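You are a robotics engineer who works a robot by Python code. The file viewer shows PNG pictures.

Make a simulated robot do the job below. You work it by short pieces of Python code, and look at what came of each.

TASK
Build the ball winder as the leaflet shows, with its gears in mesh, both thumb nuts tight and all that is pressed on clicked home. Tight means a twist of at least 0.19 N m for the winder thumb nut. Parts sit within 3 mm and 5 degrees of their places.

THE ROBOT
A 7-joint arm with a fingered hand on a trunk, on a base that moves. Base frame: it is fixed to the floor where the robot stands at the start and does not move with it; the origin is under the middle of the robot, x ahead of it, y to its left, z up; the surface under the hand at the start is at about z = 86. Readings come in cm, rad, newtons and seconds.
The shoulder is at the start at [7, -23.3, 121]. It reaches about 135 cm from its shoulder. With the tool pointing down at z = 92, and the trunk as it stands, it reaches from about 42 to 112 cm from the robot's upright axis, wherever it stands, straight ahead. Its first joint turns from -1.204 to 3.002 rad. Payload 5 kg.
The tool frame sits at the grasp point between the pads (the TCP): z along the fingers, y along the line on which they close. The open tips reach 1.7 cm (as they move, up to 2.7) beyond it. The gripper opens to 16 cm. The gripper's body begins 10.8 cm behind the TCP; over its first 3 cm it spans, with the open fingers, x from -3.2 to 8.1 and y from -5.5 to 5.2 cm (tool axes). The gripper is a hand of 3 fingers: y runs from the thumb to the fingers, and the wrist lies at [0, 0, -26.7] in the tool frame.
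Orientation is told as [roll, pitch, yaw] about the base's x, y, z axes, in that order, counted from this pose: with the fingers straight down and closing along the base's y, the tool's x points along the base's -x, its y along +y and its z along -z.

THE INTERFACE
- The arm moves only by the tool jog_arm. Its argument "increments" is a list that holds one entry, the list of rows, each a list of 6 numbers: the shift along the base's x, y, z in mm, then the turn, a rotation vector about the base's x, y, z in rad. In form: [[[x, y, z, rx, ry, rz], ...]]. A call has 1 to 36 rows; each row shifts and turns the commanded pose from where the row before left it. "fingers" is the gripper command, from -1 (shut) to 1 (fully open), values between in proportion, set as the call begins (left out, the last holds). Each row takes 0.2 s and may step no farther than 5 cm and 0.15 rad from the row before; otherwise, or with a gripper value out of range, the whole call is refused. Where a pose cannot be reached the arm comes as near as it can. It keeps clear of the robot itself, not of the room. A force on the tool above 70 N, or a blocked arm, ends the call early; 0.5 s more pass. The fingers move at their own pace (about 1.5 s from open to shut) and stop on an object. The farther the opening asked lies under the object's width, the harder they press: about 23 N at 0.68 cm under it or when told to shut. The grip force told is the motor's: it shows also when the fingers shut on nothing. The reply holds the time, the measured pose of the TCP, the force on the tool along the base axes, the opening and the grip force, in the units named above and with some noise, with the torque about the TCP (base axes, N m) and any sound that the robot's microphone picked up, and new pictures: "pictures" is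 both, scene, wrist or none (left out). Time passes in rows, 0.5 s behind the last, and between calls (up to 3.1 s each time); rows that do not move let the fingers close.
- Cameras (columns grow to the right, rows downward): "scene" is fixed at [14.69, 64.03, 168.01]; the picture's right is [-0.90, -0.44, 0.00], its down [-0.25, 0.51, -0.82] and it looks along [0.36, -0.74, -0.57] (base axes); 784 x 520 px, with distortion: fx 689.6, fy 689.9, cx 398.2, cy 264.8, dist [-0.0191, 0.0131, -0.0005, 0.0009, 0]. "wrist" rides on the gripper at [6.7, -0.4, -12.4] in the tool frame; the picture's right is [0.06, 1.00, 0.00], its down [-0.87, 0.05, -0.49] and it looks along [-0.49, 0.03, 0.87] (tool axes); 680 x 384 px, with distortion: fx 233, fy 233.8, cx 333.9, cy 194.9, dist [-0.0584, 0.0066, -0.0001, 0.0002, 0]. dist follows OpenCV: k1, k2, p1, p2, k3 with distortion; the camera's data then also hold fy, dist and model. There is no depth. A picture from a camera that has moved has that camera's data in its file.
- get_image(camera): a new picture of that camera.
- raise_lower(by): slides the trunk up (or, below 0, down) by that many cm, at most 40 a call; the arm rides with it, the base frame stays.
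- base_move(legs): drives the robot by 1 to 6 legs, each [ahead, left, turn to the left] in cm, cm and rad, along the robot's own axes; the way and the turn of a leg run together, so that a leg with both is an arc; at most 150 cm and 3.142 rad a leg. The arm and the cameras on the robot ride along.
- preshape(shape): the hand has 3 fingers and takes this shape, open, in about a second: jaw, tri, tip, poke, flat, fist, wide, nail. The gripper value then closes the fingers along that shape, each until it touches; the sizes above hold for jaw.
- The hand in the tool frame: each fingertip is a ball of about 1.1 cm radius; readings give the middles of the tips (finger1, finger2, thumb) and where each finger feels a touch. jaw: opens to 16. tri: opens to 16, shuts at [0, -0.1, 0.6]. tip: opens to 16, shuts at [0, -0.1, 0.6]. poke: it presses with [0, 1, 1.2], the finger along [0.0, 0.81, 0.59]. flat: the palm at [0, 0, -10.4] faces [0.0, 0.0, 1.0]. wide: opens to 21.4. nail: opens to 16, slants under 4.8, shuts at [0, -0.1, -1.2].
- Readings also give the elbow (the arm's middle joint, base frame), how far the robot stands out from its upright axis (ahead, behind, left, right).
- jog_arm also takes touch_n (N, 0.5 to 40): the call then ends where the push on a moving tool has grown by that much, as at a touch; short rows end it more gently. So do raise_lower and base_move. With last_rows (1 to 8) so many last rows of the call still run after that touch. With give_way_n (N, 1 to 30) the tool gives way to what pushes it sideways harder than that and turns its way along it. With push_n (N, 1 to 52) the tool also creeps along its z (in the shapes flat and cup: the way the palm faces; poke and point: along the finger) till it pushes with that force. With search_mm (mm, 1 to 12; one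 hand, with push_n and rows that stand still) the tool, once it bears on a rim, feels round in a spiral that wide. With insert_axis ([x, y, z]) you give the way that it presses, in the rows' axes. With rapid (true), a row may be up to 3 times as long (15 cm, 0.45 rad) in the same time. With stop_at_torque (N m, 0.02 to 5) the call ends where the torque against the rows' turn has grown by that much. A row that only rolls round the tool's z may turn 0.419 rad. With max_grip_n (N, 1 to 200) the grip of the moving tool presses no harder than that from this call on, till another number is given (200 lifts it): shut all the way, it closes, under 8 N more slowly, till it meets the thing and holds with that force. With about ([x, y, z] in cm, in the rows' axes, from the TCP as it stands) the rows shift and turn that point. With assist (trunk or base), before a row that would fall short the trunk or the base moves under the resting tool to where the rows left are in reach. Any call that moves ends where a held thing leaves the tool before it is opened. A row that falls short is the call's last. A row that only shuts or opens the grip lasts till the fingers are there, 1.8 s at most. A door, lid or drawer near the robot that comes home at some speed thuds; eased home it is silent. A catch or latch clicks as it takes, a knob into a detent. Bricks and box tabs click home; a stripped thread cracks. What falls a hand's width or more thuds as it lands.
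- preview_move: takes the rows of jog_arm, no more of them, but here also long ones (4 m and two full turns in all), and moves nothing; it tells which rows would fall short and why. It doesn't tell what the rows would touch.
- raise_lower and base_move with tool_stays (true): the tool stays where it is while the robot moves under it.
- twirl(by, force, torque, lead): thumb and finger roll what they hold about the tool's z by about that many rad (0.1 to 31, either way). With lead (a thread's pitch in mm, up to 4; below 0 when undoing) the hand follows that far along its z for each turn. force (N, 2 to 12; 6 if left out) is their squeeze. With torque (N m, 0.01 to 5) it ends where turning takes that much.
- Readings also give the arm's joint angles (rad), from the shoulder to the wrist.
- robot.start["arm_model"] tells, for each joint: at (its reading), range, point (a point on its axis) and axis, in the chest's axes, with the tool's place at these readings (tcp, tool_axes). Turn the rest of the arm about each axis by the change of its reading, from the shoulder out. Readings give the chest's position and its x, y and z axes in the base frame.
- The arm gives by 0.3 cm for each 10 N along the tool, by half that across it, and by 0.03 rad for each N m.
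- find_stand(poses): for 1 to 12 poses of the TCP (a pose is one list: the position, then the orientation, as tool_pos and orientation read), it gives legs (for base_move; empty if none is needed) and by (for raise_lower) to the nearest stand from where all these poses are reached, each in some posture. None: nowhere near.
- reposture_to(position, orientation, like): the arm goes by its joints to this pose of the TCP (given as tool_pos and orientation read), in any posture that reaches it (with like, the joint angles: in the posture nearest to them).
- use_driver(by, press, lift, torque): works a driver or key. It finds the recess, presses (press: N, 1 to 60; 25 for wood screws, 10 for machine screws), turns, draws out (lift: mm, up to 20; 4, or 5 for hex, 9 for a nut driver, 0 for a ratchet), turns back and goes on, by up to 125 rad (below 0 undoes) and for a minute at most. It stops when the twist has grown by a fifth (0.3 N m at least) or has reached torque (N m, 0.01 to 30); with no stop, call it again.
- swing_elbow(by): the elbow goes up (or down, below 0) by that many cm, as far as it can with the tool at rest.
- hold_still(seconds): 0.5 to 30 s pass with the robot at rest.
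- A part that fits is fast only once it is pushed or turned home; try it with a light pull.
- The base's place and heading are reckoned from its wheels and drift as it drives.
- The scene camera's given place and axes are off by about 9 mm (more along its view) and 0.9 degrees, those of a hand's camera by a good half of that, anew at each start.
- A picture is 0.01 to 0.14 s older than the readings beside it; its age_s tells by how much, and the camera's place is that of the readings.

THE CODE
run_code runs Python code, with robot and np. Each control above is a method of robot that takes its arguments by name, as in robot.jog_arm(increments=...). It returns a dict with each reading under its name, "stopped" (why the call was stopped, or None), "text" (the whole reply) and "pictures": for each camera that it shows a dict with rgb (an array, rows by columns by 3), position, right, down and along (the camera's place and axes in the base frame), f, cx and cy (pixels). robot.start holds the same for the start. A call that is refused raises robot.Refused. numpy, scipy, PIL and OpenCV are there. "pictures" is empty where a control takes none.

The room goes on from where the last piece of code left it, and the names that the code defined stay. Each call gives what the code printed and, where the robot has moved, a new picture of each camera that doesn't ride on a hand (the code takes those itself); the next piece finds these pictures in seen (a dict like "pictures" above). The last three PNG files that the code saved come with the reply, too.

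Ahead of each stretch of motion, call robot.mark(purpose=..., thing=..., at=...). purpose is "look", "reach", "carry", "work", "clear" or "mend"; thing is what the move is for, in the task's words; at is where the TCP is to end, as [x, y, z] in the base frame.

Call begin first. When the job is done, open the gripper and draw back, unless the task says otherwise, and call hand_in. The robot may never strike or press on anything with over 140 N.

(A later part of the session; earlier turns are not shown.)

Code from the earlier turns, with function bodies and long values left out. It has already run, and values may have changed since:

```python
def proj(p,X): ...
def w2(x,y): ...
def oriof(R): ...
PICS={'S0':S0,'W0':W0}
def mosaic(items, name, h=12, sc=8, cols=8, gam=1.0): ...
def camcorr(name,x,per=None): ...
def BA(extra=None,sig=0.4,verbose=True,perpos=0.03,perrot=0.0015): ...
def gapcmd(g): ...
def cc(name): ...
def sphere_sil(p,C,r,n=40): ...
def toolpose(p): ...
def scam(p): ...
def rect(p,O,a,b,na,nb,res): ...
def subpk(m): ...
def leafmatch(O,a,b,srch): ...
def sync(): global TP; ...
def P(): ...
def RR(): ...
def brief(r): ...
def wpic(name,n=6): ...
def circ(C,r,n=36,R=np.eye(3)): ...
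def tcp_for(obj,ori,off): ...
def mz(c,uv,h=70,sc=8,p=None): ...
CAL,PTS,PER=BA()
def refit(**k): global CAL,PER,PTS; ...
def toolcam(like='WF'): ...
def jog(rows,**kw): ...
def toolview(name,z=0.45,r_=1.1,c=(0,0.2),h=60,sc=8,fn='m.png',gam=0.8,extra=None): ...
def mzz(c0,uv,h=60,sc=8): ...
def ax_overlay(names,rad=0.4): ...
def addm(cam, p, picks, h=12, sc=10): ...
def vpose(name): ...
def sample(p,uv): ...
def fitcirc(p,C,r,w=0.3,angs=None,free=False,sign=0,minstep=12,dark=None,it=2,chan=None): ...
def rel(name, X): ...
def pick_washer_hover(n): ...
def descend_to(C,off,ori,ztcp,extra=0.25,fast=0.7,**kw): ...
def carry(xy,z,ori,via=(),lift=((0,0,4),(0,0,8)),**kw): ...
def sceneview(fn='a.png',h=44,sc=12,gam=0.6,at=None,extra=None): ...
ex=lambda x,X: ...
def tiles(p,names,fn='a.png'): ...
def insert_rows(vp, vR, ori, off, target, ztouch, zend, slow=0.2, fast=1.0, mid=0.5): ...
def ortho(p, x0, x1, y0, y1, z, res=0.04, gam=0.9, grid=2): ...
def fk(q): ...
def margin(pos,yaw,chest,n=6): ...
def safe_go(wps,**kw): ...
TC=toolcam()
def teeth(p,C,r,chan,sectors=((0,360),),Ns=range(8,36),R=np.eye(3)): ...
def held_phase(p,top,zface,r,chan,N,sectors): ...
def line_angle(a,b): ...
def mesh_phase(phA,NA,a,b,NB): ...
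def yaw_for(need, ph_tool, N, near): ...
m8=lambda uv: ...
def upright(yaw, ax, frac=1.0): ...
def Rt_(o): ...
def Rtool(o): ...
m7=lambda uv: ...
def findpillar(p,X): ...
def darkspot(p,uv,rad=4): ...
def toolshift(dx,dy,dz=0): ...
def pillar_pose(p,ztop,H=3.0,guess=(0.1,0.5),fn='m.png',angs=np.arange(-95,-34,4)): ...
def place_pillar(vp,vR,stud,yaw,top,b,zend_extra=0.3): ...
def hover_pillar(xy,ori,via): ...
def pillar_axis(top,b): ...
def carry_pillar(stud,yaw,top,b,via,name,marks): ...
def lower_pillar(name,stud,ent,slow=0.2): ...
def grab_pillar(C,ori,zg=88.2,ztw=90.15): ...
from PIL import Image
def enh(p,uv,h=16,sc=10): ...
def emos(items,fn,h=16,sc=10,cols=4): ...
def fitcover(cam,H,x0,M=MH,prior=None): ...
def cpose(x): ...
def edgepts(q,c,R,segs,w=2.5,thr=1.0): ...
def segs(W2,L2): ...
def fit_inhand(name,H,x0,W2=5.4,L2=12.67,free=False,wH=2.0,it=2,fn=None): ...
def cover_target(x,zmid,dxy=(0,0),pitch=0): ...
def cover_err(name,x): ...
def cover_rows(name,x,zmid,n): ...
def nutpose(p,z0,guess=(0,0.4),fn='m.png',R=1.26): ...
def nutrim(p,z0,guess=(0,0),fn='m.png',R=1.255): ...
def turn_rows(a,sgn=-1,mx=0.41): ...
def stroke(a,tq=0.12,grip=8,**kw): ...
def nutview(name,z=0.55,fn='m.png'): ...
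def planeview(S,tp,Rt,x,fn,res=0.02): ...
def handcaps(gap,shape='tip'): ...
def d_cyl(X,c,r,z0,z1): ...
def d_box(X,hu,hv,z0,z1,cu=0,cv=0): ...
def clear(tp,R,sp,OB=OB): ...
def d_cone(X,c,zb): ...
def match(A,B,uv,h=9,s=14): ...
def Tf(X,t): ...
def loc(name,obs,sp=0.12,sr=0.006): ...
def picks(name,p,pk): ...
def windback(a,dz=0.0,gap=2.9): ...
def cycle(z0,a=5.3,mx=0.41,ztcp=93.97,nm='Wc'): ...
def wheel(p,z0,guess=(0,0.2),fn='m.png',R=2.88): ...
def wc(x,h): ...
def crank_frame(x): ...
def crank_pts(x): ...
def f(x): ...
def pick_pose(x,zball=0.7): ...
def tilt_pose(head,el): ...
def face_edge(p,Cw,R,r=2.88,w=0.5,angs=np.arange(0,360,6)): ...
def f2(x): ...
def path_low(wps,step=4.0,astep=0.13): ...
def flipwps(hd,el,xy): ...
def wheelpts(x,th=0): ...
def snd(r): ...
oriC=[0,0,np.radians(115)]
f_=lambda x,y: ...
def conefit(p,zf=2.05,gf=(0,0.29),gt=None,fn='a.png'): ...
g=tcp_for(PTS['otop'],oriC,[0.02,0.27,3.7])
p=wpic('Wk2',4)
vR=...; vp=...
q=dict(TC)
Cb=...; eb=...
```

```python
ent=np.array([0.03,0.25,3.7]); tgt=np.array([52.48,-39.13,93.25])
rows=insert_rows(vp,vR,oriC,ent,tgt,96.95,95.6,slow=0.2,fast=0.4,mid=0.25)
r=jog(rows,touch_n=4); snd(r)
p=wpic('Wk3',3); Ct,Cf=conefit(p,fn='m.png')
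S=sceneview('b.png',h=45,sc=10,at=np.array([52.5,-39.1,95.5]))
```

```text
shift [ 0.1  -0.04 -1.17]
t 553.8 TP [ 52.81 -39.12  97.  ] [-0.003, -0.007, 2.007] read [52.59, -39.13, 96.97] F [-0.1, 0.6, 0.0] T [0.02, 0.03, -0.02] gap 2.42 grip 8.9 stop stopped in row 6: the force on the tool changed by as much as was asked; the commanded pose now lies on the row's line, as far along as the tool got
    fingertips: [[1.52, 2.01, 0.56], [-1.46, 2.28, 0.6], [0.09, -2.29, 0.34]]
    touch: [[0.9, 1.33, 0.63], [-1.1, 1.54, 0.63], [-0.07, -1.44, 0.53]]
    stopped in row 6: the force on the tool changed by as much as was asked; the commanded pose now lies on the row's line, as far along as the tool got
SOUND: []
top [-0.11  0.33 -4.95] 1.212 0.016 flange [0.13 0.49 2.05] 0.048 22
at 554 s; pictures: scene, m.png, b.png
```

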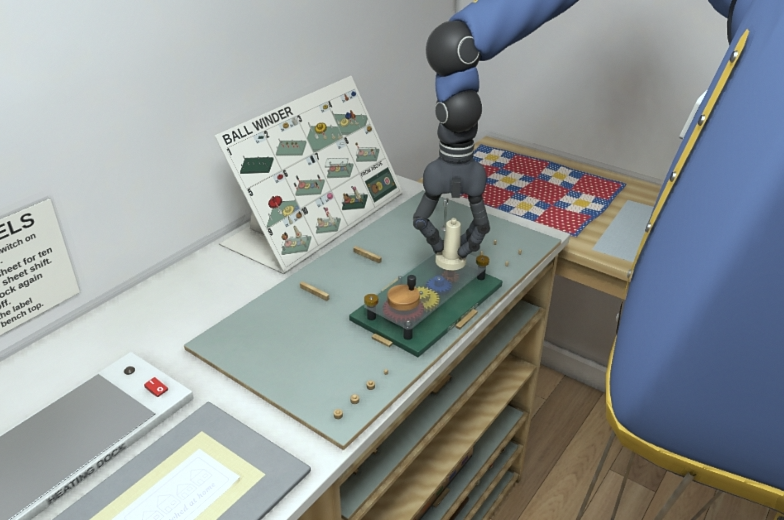

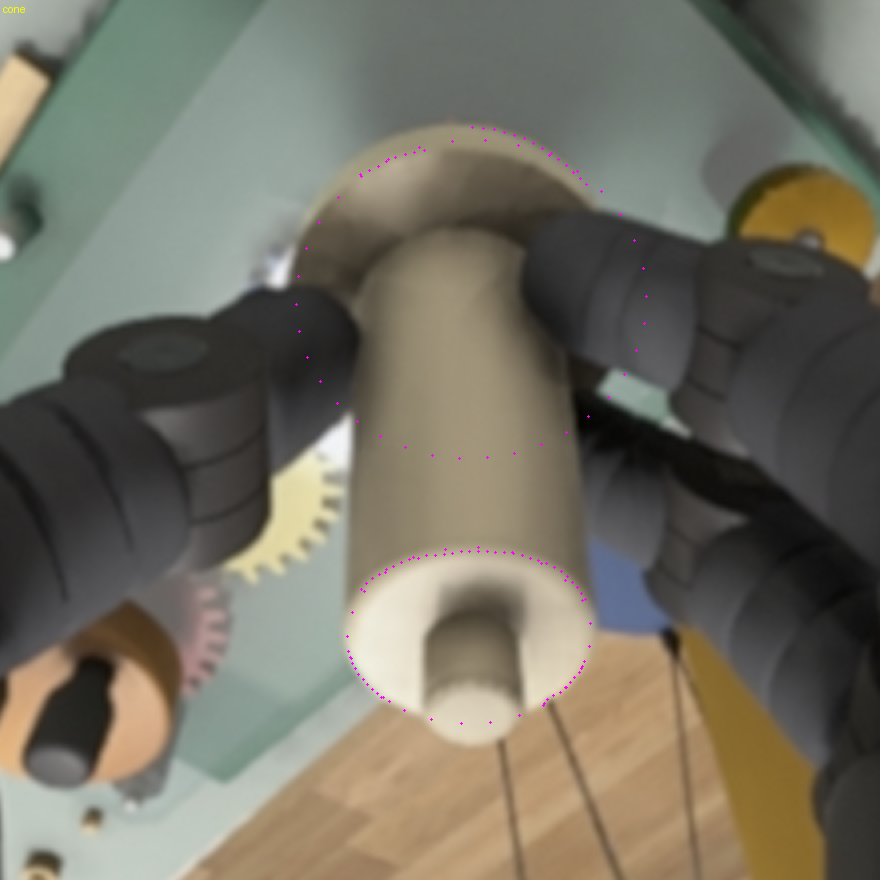

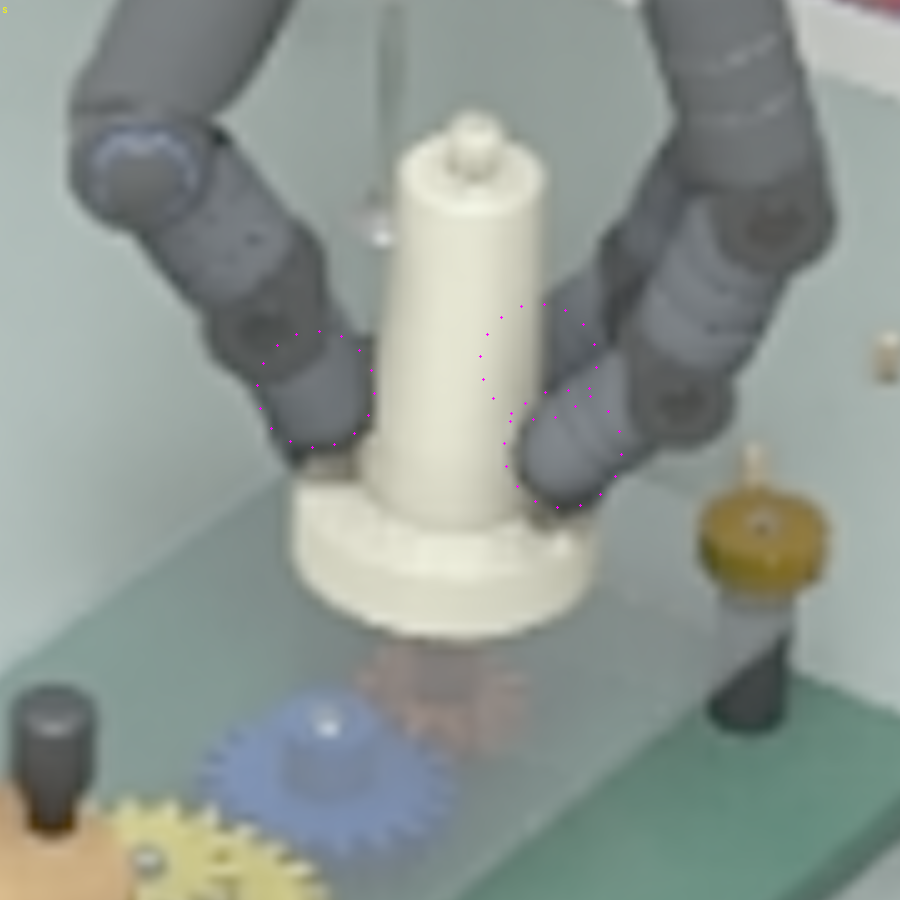

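```python
tiles(p,['gst','sBR','sFR','sFL','bBR','bFR','bFL','w3','peg','ax2'])
q=dict(TC); q['rgb']=p['rgb']
Cb,rb,pb_,eb=fitcirc(q,[-0.05,0.25,3.65],2.85,free=False,w=0.2,minstep=5,chan=(1,0,-1),sign=-1,it=3,angs=np.radians(np.arange(-50,45,3))); print('bottom',Cb,eb,len(pb_))
q['rgb']=PICS['Wk2']['rgb']
Cb,rb,pb_,eb=fitcirc(q,[-0.05,0.25,3.65],2.85,free=False,w=0.2,minstep=5,chan=(1,0,-1),sign=-1,it=3,angs=np.radians(np.arange(-50,45,3))); print('bottom before',Cb,eb,len(pb_))
```

```text
['gst', 'sBR', 'sFR', 'sFL', 'bBR', 'bFR', 'bFL', 'w3', 'peg', 'ax2']
bottom [-0.05  0.25  3.65] 0.004680927311808025 32
bottom before [-0.07  0.24  3.65] 0.006887174617399294 32
at 554 s; pictures: a.png
```

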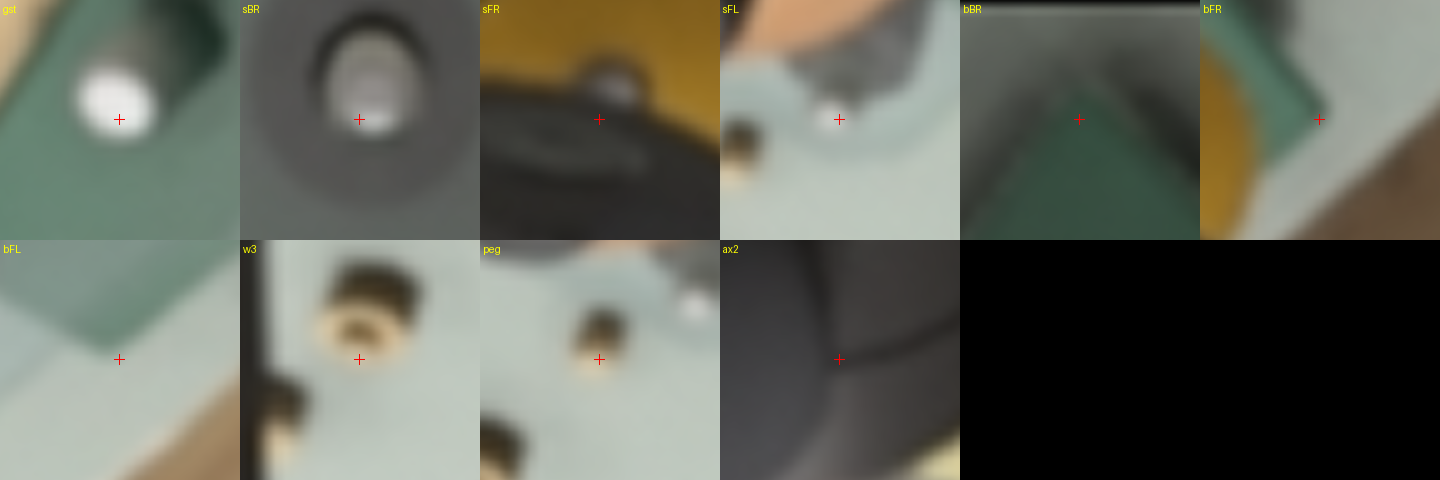

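```python
vp,vR=picks('Wk3',p,{'gst':(-4,-14),'sBR':(13,-29),'sFR':(12,-18),'sFL':(-9,-2),'bFR':(10,-9),'bFL':(-11,-3),'w3':(-3,-8),'peg':(-6,-1)})
print('spindle in tool',vR.T@(PTS['otop']-vp),vR.T@(tgt-vp),oriof(vR))
# the spindle's real top in the earlier picture, from over the cone
pp=cc('Wh'); 
mosaic([(pp,proj(pp,PTS[k])[0],k) for k in ('otop','ax3','ax2','sBR','sFR')],'a.png',h=14,sc=10,cols=5)
```

```text
Wk3 res {'gst': [-0.0, -0.3], 'sBR': [-0.3, 0.2], 'sFR': [0.1, 0.3], 'sFL': [0.3, -0.2], 'bFR': [0.0, -0.2], 'bFL': [0.7, -0.0], 'w3': [-0.5, 0.6], 'peg': [-0.1, -0.2]}
pose [ 52.77 -38.96  96.93] [-0.   -0.01  2.01]
spindle in tool [0.04 0.36 3.68] [0.05 0.34 3.68] [-0.   -0.01  2.01]
at 554 s; pictures: a.png
```

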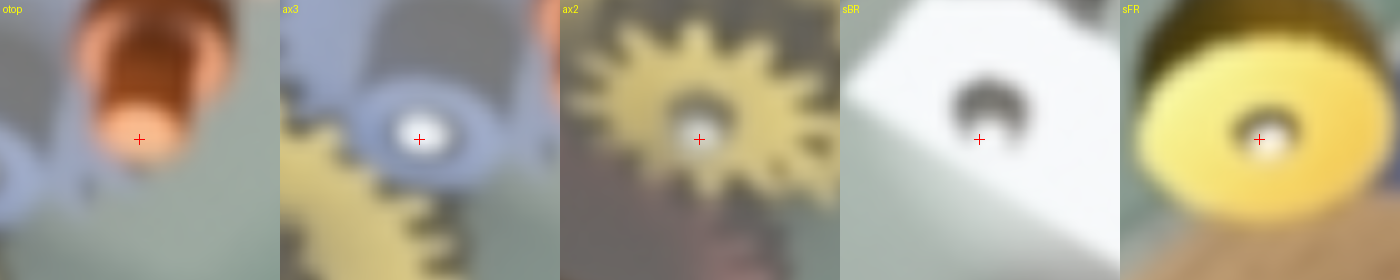

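```python
rows=[toolshift(0.05,0.11,-0.05),[0,0,0,0,0,0]]+[[0,0,-1.5,0,0,0]]*3+[[0,0,-2.5,0,0,0]]*4
r=jog(rows,touch_n=4); snd(r)
p=wpic('Wk4',3); Ct,Cf=conefit(p,fn='m.png')
S=sceneview('b.png',h=45,sc=10,at=np.array([52.5,-39.1,95.5]))
tiles(p,['gst','sBR','sFR','sFL','bBR','bFR','bFL','w3','peg','ax2'])
```

```text
t 555.3 TP [ 52.61 -39.12  96.92] [-0.003, -0.007, 2.007] read [52.43, -39.2, 96.84] F [1.4, 0.0, 0.8] T [-0.04, -0.01, 0.0] gap 2.42 grip 9.1 stop stopped in row 5: the force on the tool changed by as much as was asked; the commanded pose now lies on the row's line, as far along as the tool got
    fingertips: [[1.52, 2.01, 0.56], [-1.46, 2.28, 0.6], [0.09, -2.29, 0.34]]
    touch: [[0.88, 1.29, 0.63], [-1.08, 1.48, 0.6], [-0.09, -1.4, 0.5]]
    stopped in row 5: the force on the tool changed by as much as was asked; the commanded pose now lies on the row's line, as far along as the tool got
SOUND: []
top [-0.14  0.34 -4.95] 1.214 0.014 flange [0.14 0.48 2.05] 0.045 22
['gst', 'sBR', 'sFR', 'sFL', 'bBR', 'bFR', 'bFL', 'w3', 'peg', 'ax2']
at 555 s; pictures: scene, m.png, b.png, a.png
```

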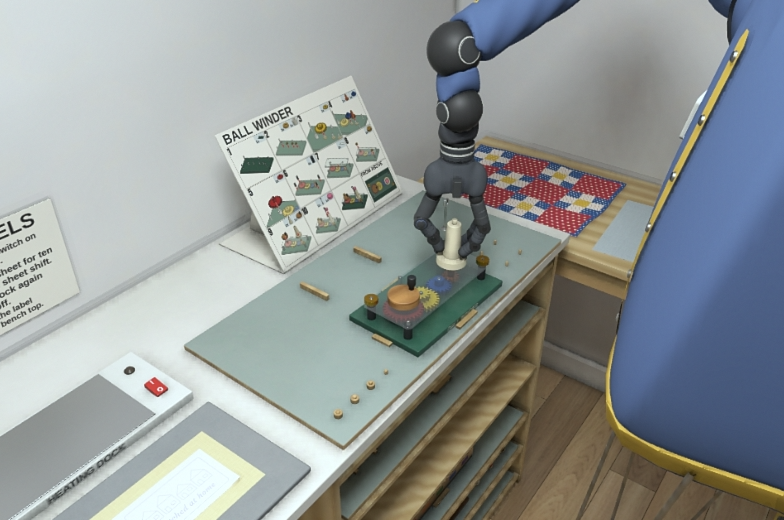

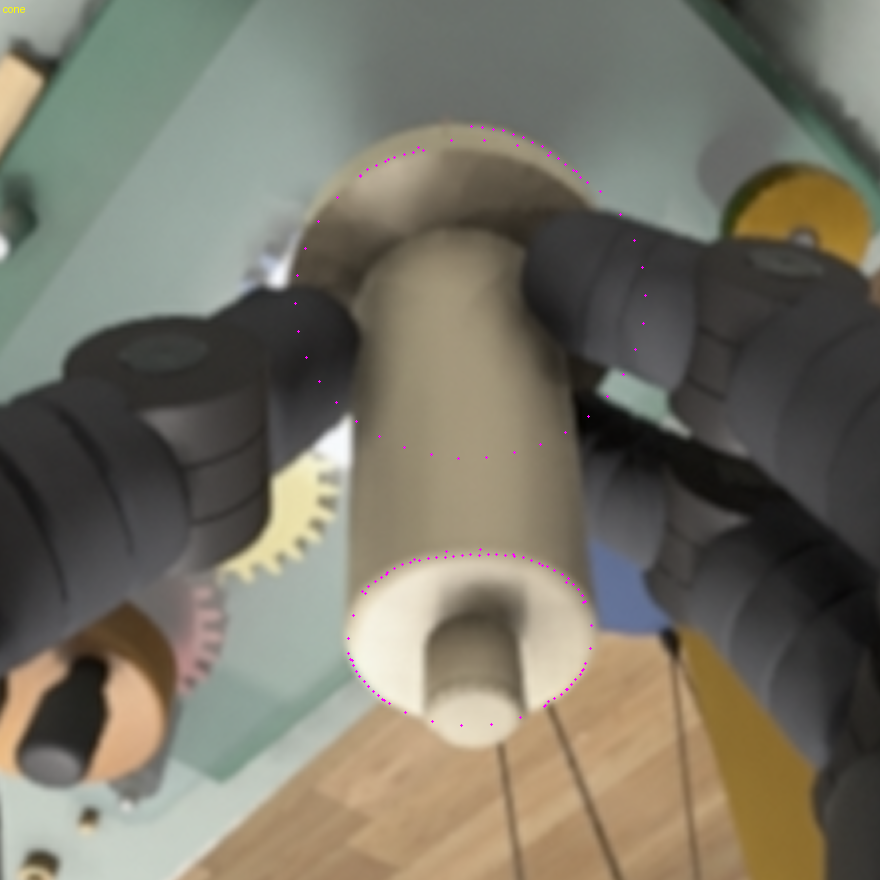

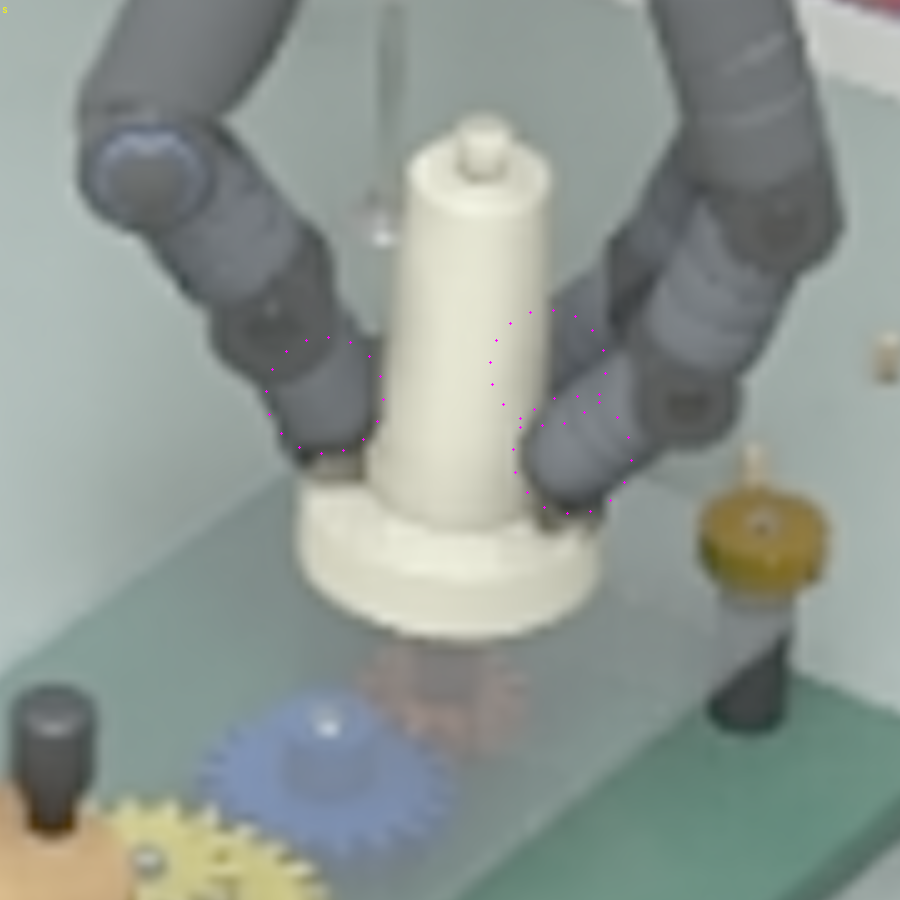

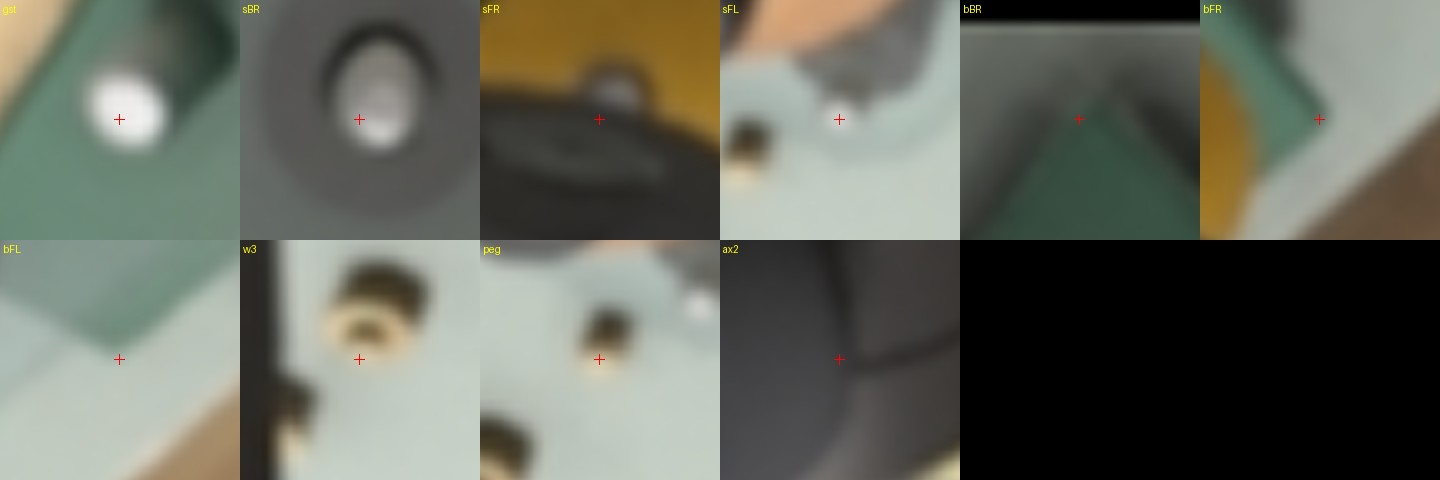

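```python
vp,vR=picks('Wk4',p,{'gst':(7,-6),'sBR':(21,-15),'sFR':(15,-14),'sFL':(1,-1),'bFR':(10,-2),'bFL':(-4,-3),'w3':(4,-8),'peg':(2,-1)})
print('spindle in tool',vR.T@(PTS['otop']-vp),vR.T@(tgt-vp),oriof(vR))
q=dict(TC)
for nm in ('Wk0','Wk1','Wk2','Wk3','Wk4'):
    q['rgb']=PICS[nm]['rgb']
    Cb,rb,pb_,eb=fitcirc(q,[-0.05,0.25,3.65],2.85,free=False,w=0.15,minstep=3,chan=(1,0,-1),sign=-1,it=3,angs=np.radians(np.arange(-50,45,3))); print(nm,'bottom',Cb.round(3),round(eb,3),len(pb_))
Cw_=vp+vR@np.array([0.04,0.25,3.7])
mosaic([(S,proj(S,Cw_)[0],'s',np.vstack([proj(S,circ(Cw_,2.85,36)),proj(S,circ(Cw_+[0,0,1.65],2.85,36)),proj(S,circ(np.array([52.48,-39.13,91.9]),0.9,12)),proj(S,np.array([PTS[k] for k in ('sFR','ax3','ax2')]))]))],'a.png',h=36,sc=13,gam=0.9)
```

```text
Wk4 res {'gst': [0.0, -0.4], 'sBR': [-0.4, 0.2], 'sFR': [0.0, 0.6], 'sFL': [0.2, -0.2], 'bFR': [0.1, -0.3], 'bFL': [0.7, 0.0], 'w3': [-0.4, 0.6], 'peg': [-0.1, -0.2]}
pose [ 52.66 -39.    96.91] [-0.   -0.01  2.01]
spindle in tool [0.05 0.24 3.66] [0.06 0.23 3.66] [-0.   -0.01  2.01]
Wk0 bottom [-0.11  0.29  3.65] 0.02 32
Wk1 bottom [-0.14  0.34  3.65] 0.031 32
Wk2 bottom [-0.07  0.24  3.65] 0.007 32
Wk3 bottom [-0.05  0.25  3.65] 0.005 32
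Wk4 bottom [-0.04  0.25  3.65] 0.004 32
at 555 s; pictures: a.png
```

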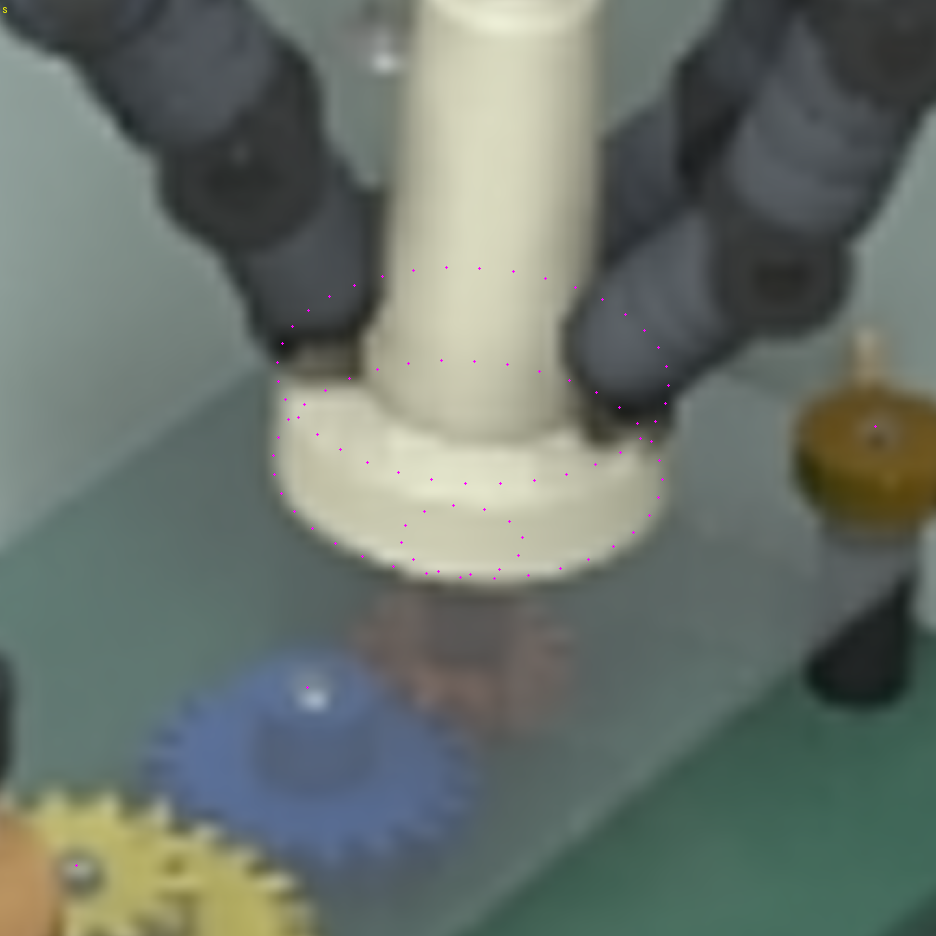

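```python
rows=[toolshift(0.08,0.0,-0.05),toolshift(0.07,0.0,0),[0,0,0,0,0,0]]+[[0,0,-1.5,0,0,0]]*3+[[0,0,-2.5,0,0,0]]*4
r=jog(rows,touch_n=4); snd(r)
p=wpic('Wk5',3); Ct,Cf=conefit(p,fn=None)
S=sceneview('b.png',h=45,sc=10,at=np.array([52.5,-39.1,95.5]))
tiles(p,['gst','sBR','sFR','sFL','bBR','bFR','bFL','w3','peg','ax2'])
```

```text
t 556.9 TP [ 52.78 -39.15  96.84] [-0.003, -0.005, 2.008] read [52.53, -39.28, 96.8] F [0.4, -0.1, 0.3] T [0.0, 0.0, -0.02] gap 2.42 grip 9.0 stop stopped in row 6: the force on the tool changed by as much as was asked; the commanded pose now lies on the row's line, as far along as the tool got
    fingertips: [[1.52, 2.01, 0.56], [-1.46, 2.28, 0.6], [0.09, -2.29, 0.34]]
    touch: [[0.89, 1.26, 0.6], [-1.04, 1.55, 0.57], [-0.13, -1.4, 0.56]]
    stopped in row 6: the force on the tool changed by as much as was asked; the commanded pose now lies on the row's line, as far along as the tool got
SOUND: []
top [-0.05  0.32 -4.95] 1.218 0.017 flange [0.28 0.21 2.05] 0.017 29
['gst', 'sBR', 'sFR', 'sFL', 'bBR', 'bFR', 'bFL', 'w3', 'peg', 'ax2']
at 557 s; pictures: scene, b.png, a.png
```

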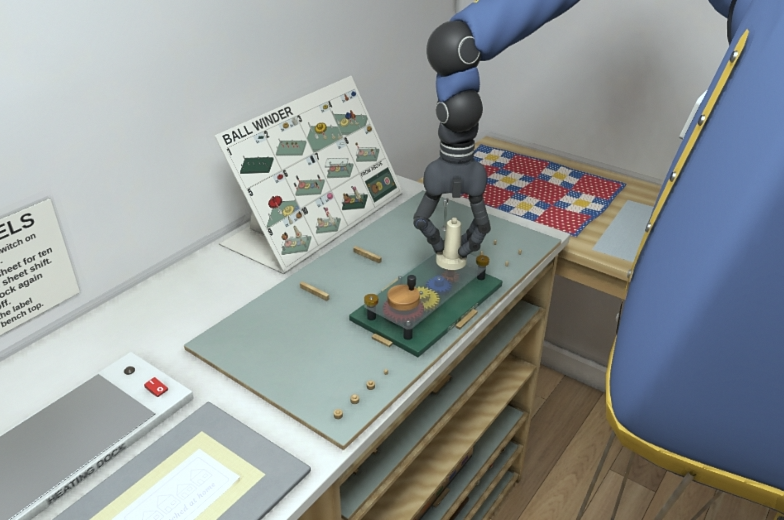

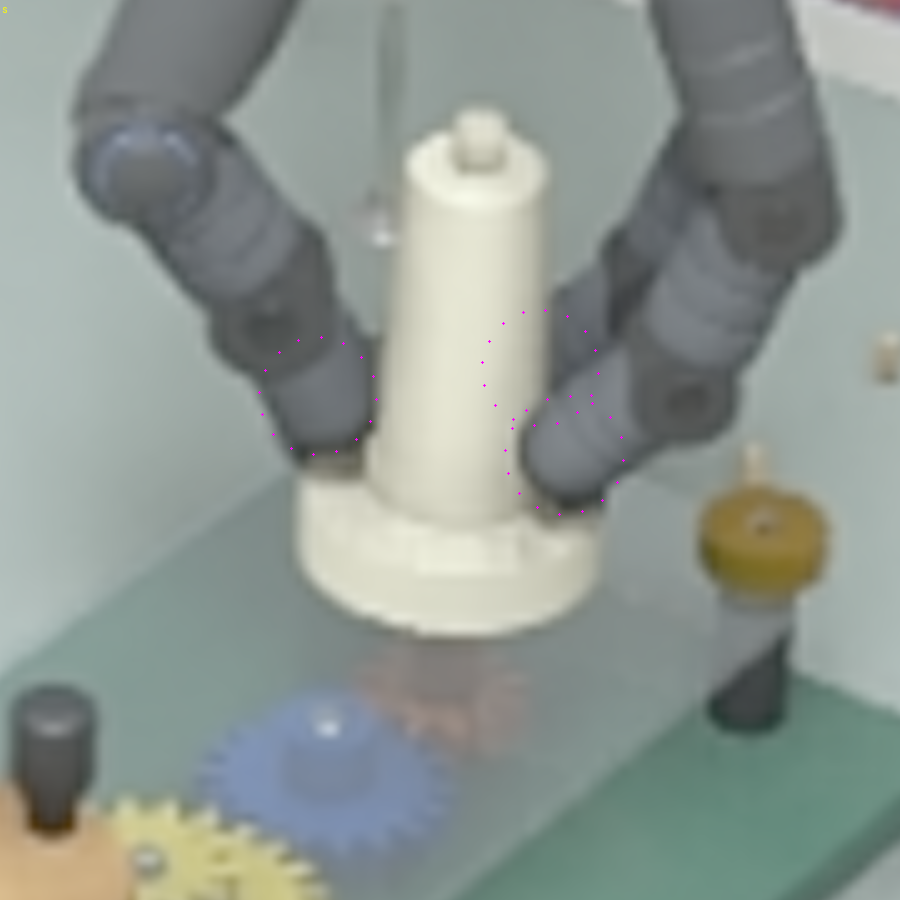

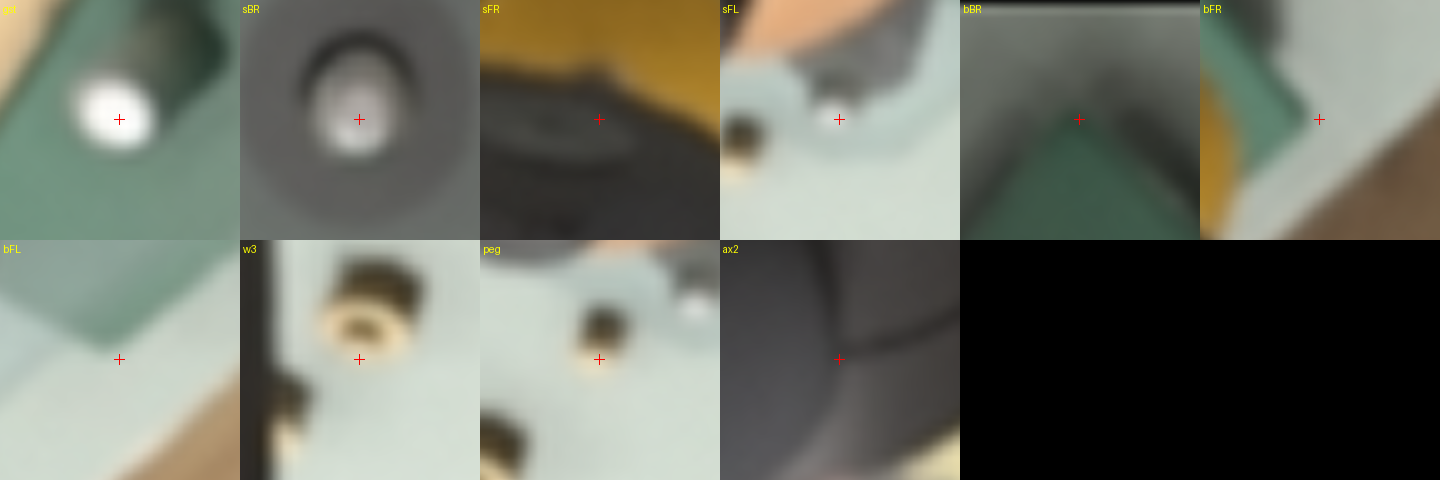

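```python
robot.mark(purpose='work',thing='cone',at=[52.7,-39.05,95.9])
r=jog([toolshift(-0.05,0.02,0)])
r=jog([[0,0,0,0,0,0]]*4,push_n=16,search_mm=2); print(r['text'])
p=wpic('Wk6',3); Ct,Cf=conefit(p,fn='m.png')
S=sceneview('b.png',h=45,sc=10,at=np.array([52.5,-39.1,95.5]))
tiles(p,['gst','sBR','sFR','sFL','bBR','bFR','bFL','w3','peg','ax2'])
```

```text
t 557.4 TP [ 52.6  -39.08  97.02] [-0.0, -0.007, 2.007] read [52.63, -39.23, 97.04] F [0.8, 0.8, -1.0] T [-0.03, 0.01, 0.02] gap 2.42 grip 8.8 stop None
    fingertips: [[1.52, 2.01, 0.56], [-1.46, 2.28, 0.6], [0.09, -2.29, 0.34]]
    touch: [[0.9, 1.29, 0.68], [-1.15, 1.49, 0.6], [-0.12, -1.39, 0.44]]
t 575.0 TP [ 52.69 -39.09  96.02] [-0.002, -0.008, 2.007] read [52.57, -39.18, 95.98] F [0.6, -1.0, 3.6] T [0.02, 0.01, 0.01] gap 2.33 grip 9.1 stop None
    mean force: [0.27, -0.82, 4.79]
    fingertips: [[1.52, 2.01, 0.56], [-1.46, 2.28, 0.6], [0.03, -2.37, 0.51]]
    touch: [[0.96, 1.37, 0.68], [-1.02, 1.44, 0.67], [-0.03, -1.35, 0.54]]
    the tool went since the first touch: [0.05, -0.03, -0.01]
clock: 575.0
tool_pos: [52.57, -39.18, 95.98]
orientation: [-0.001, -0.006, 2.008]
contact_force: [0.6, -1.0, 3.6]
mean force: [0.27, -0.82, 4.79]
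torque: [0.02, 0.01, 0.01]
finger_gap: 2.33
grasp_force: 9.1
shape: jaw
fingertips: [[1.52, 2.01, 0.56], [-1.46, 2.28, 0.6], [0.03, -2.37, 0.51]]
touch: [[0.96, 1.37, 0.68], [-1.02, 1.44, 0.67], [-0.03, -1.35, 0.54]]
joint angles: [1.539, 1.159, -1.984, 2.19, -1.208, -0.262, -1.021]
elbow: [32.35, -73.26, 147.58]
joints allow a turn about the tool's z of: [4.014, -1.92]
the tool went since the first touch: [0.05, -0.03, -0.01]
trunk travel left (down, up): [-89.0, 5.0]
robot x, y, heading: [-0.21, -0.41, 0.002]
stands out: [62.2, 28.0, 28.0, 83.3]
chest position: [0.41, -0.83, 149.96]
chest axes: [[1.0, 0.0001, -0.0031], [0.0, 1.0, 0.0053], [0.0031, -0.0053, 1.0]]
top [-0.24  0.29 -4.95] 1.22 0.019 flange [0.31 0.23 2.05] 0.016 30
['gst', 'sBR', 'sFR', 'sFL', 'bFR', 'bFL', 'w3', 'peg', 'ax2']
at 575 s; pictures: scene, m.png, b.png, a.png
```

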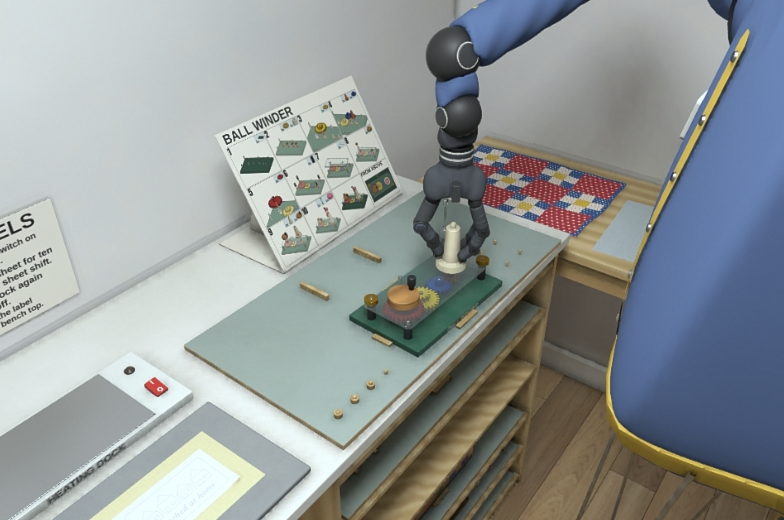

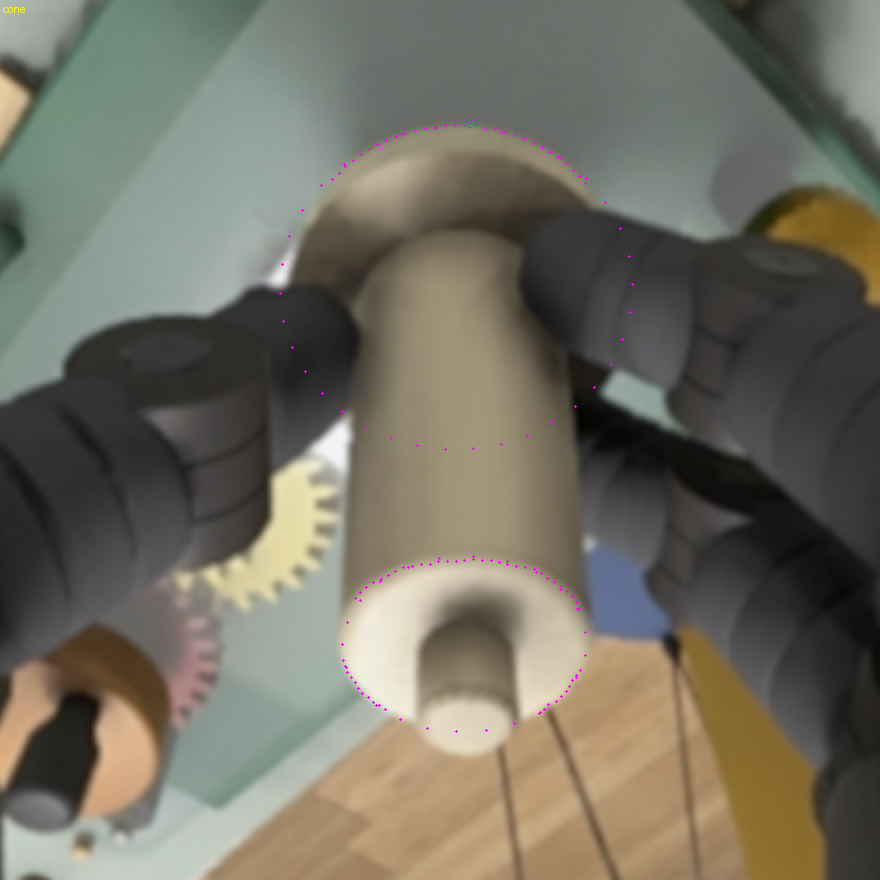

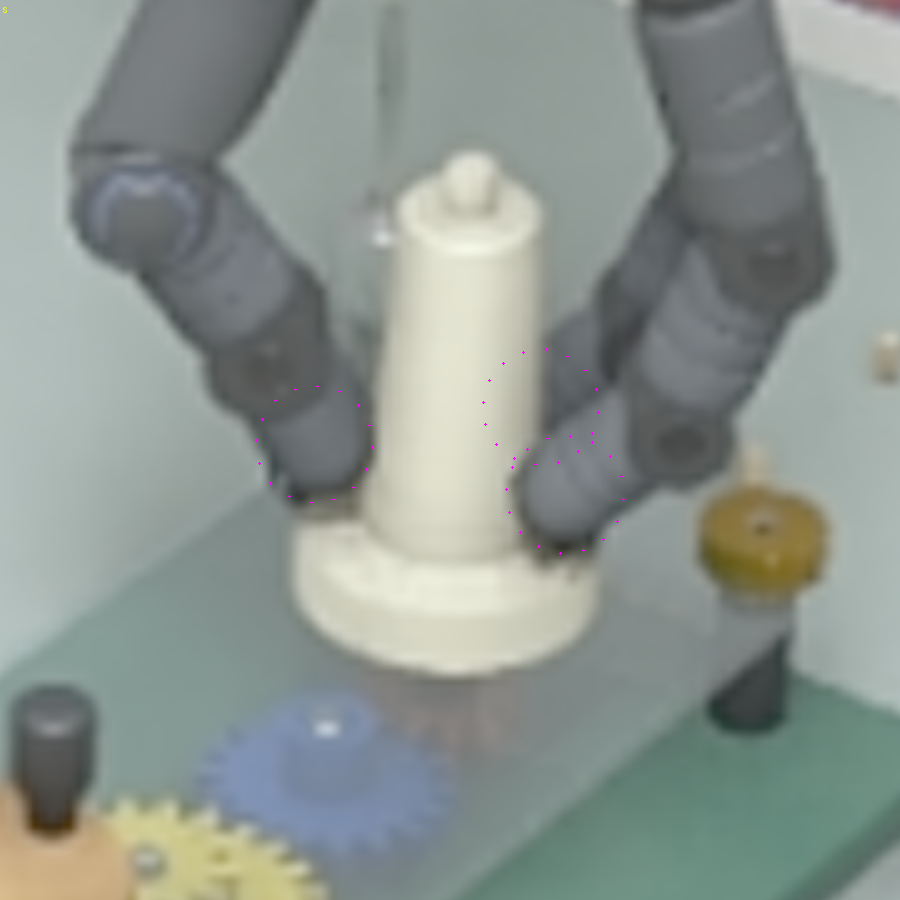

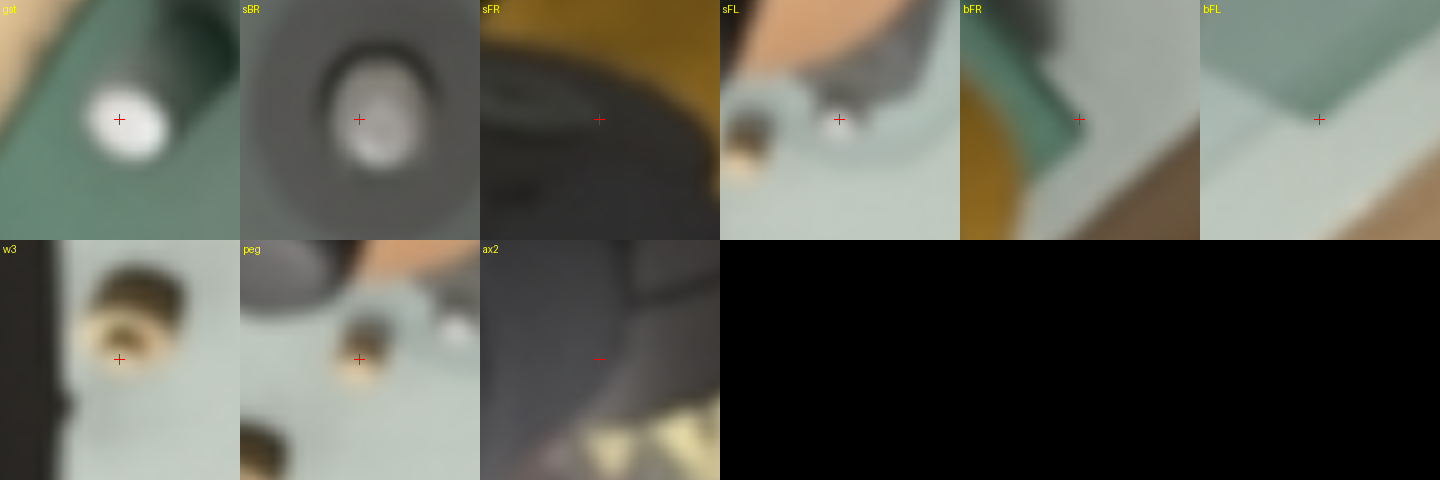

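```python
r=jog([[0,0,-2,0,0,0]]*6,touch_n=16); snd(r)
p=wpic('Wk7',3); Ct,Cf=conefit(p,fn='m.png')
S=sceneview('b.png',h=45,sc=10,at=np.array([52.5,-39.1,95.5]))
```

```text
t 576.9 TP [ 52.76 -39.33  95.52] [-0.001, -0.007, 2.007] read [52.7, -39.32, 95.48] F [0.0, -0.3, 3.5] T [-0.02, 0.03, -0.04] gap 2.37 grip 8.8 stop stopped in row 6: the force on the tool changed by as much as was asked; the commanded pose now lies on the row's line, as far along as the tool got
    fingertips: [[1.47, 1.86, 0.66], [-1.46, 2.28, 0.6], [-0.04, -2.37, 0.5]]
    touch: [[1.05, 1.35, 0.59], [-1.09, 1.56, 0.59], [-0.04, -1.39, 0.47]]
    heard: snap
    stopped in row 6: the force on the tool changed by as much as was asked; the commanded pose now lies on the row's line, as far along as the tool got
SOUND: ['heard: snap']
top [-0.1   0.24 -4.95] 1.443 0.086 flange [0.16 0.23 2.05] 0.011 33
at 577 s; pictures: scene, m.png, b.png
```

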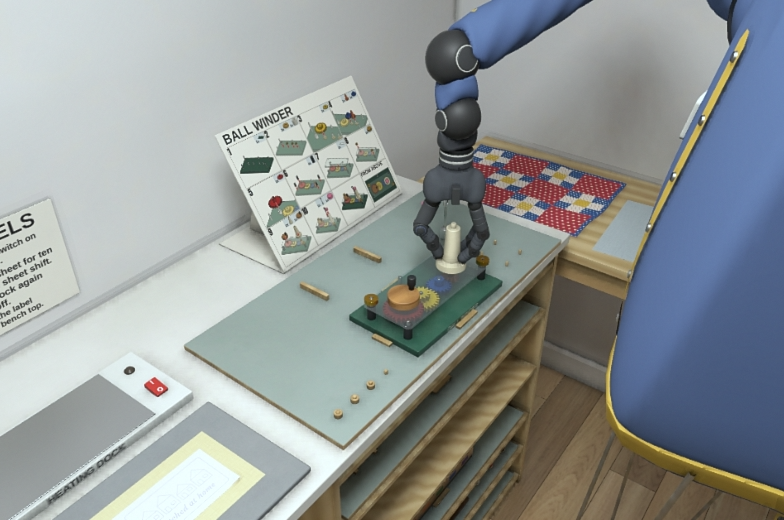

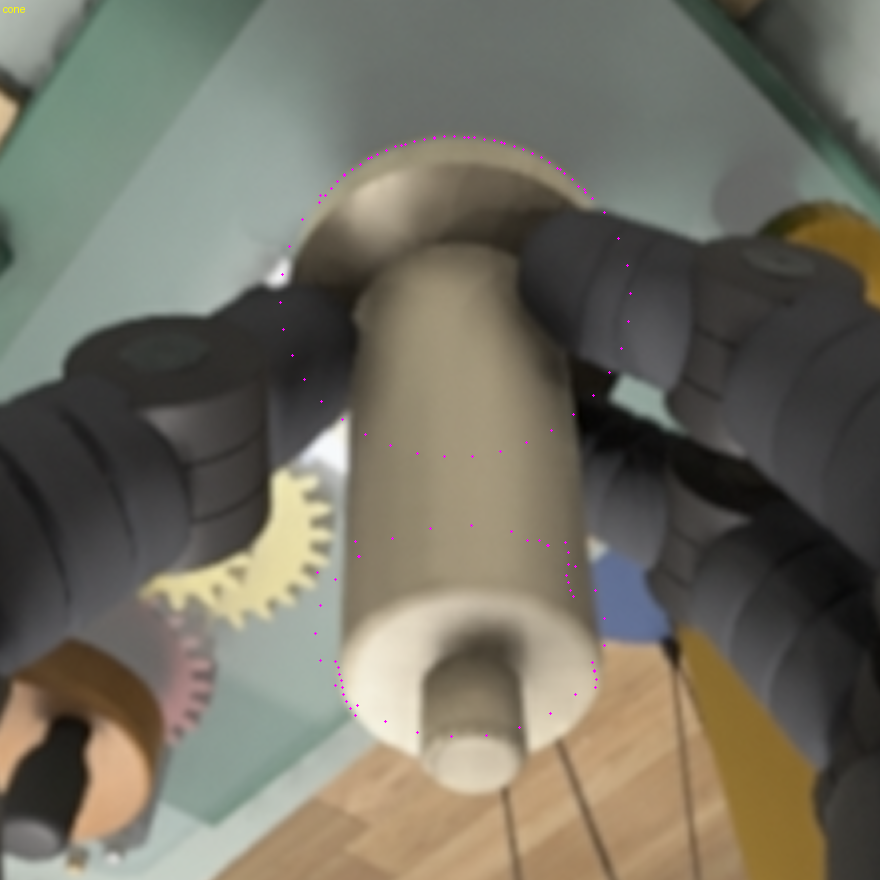

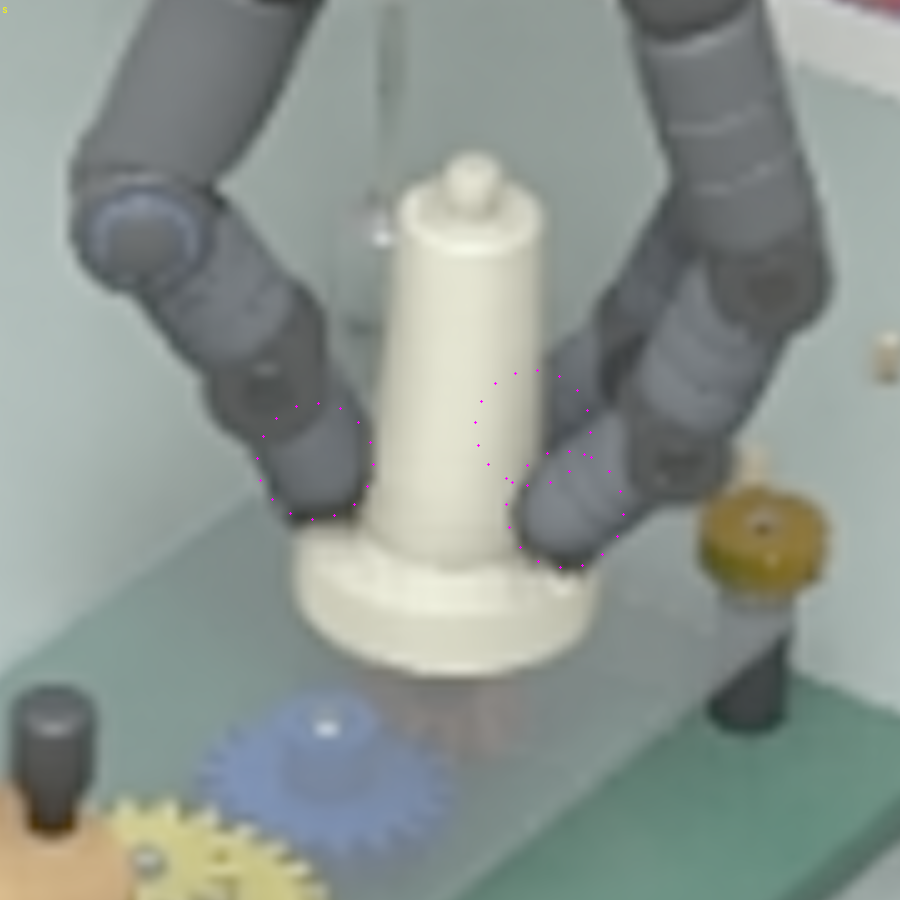

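```python
r=jog([[0,0,1.5,0,0,0]]*4+[[0,0,0,0,0,0]]*2,touch_n=7); snd(r)
p=wpic('Wk8',3)
ims=[Image.fromarray(np.clip(PICS[x]['rgb'],0,255).astype(np.uint8)).crop((265,110,405,310)).resize((560,800),Image.LANCZOS) for x in ('Wk7','Wk8')]
im=Image.new('RGB',(1120,800)); im.paste(ims[0],(0,0)); im.paste(ims[1],(560,0)); im.save('a.png')
S=sceneview('b.png',h=45,sc=10,at=np.array([52.5,-39.1,95.5]))
```

```text
t 578.2 TP [ 52.75 -39.23  95.94] [-0.0, -0.007, 2.007] read [52.71, -39.33, 95.92] F [-0.1, 0.4, -0.7] T [-0.02, 0.06, 0.02] gap 2.34 grip 6.4 stop None
    mean force: [-0.15, -0.55, -0.18]
    fingertips: [[1.48, 2.01, 0.53], [-1.56, 2.25, 0.56], [-0.04, -2.37, 0.5]]
    touch: [[0.86, 1.32, 0.62], [-1.12, 1.53, 0.58], [-0.21, -1.39, 0.48]]
SOUND: []
at 578 s; pictures: scene, a.png, b.png
```

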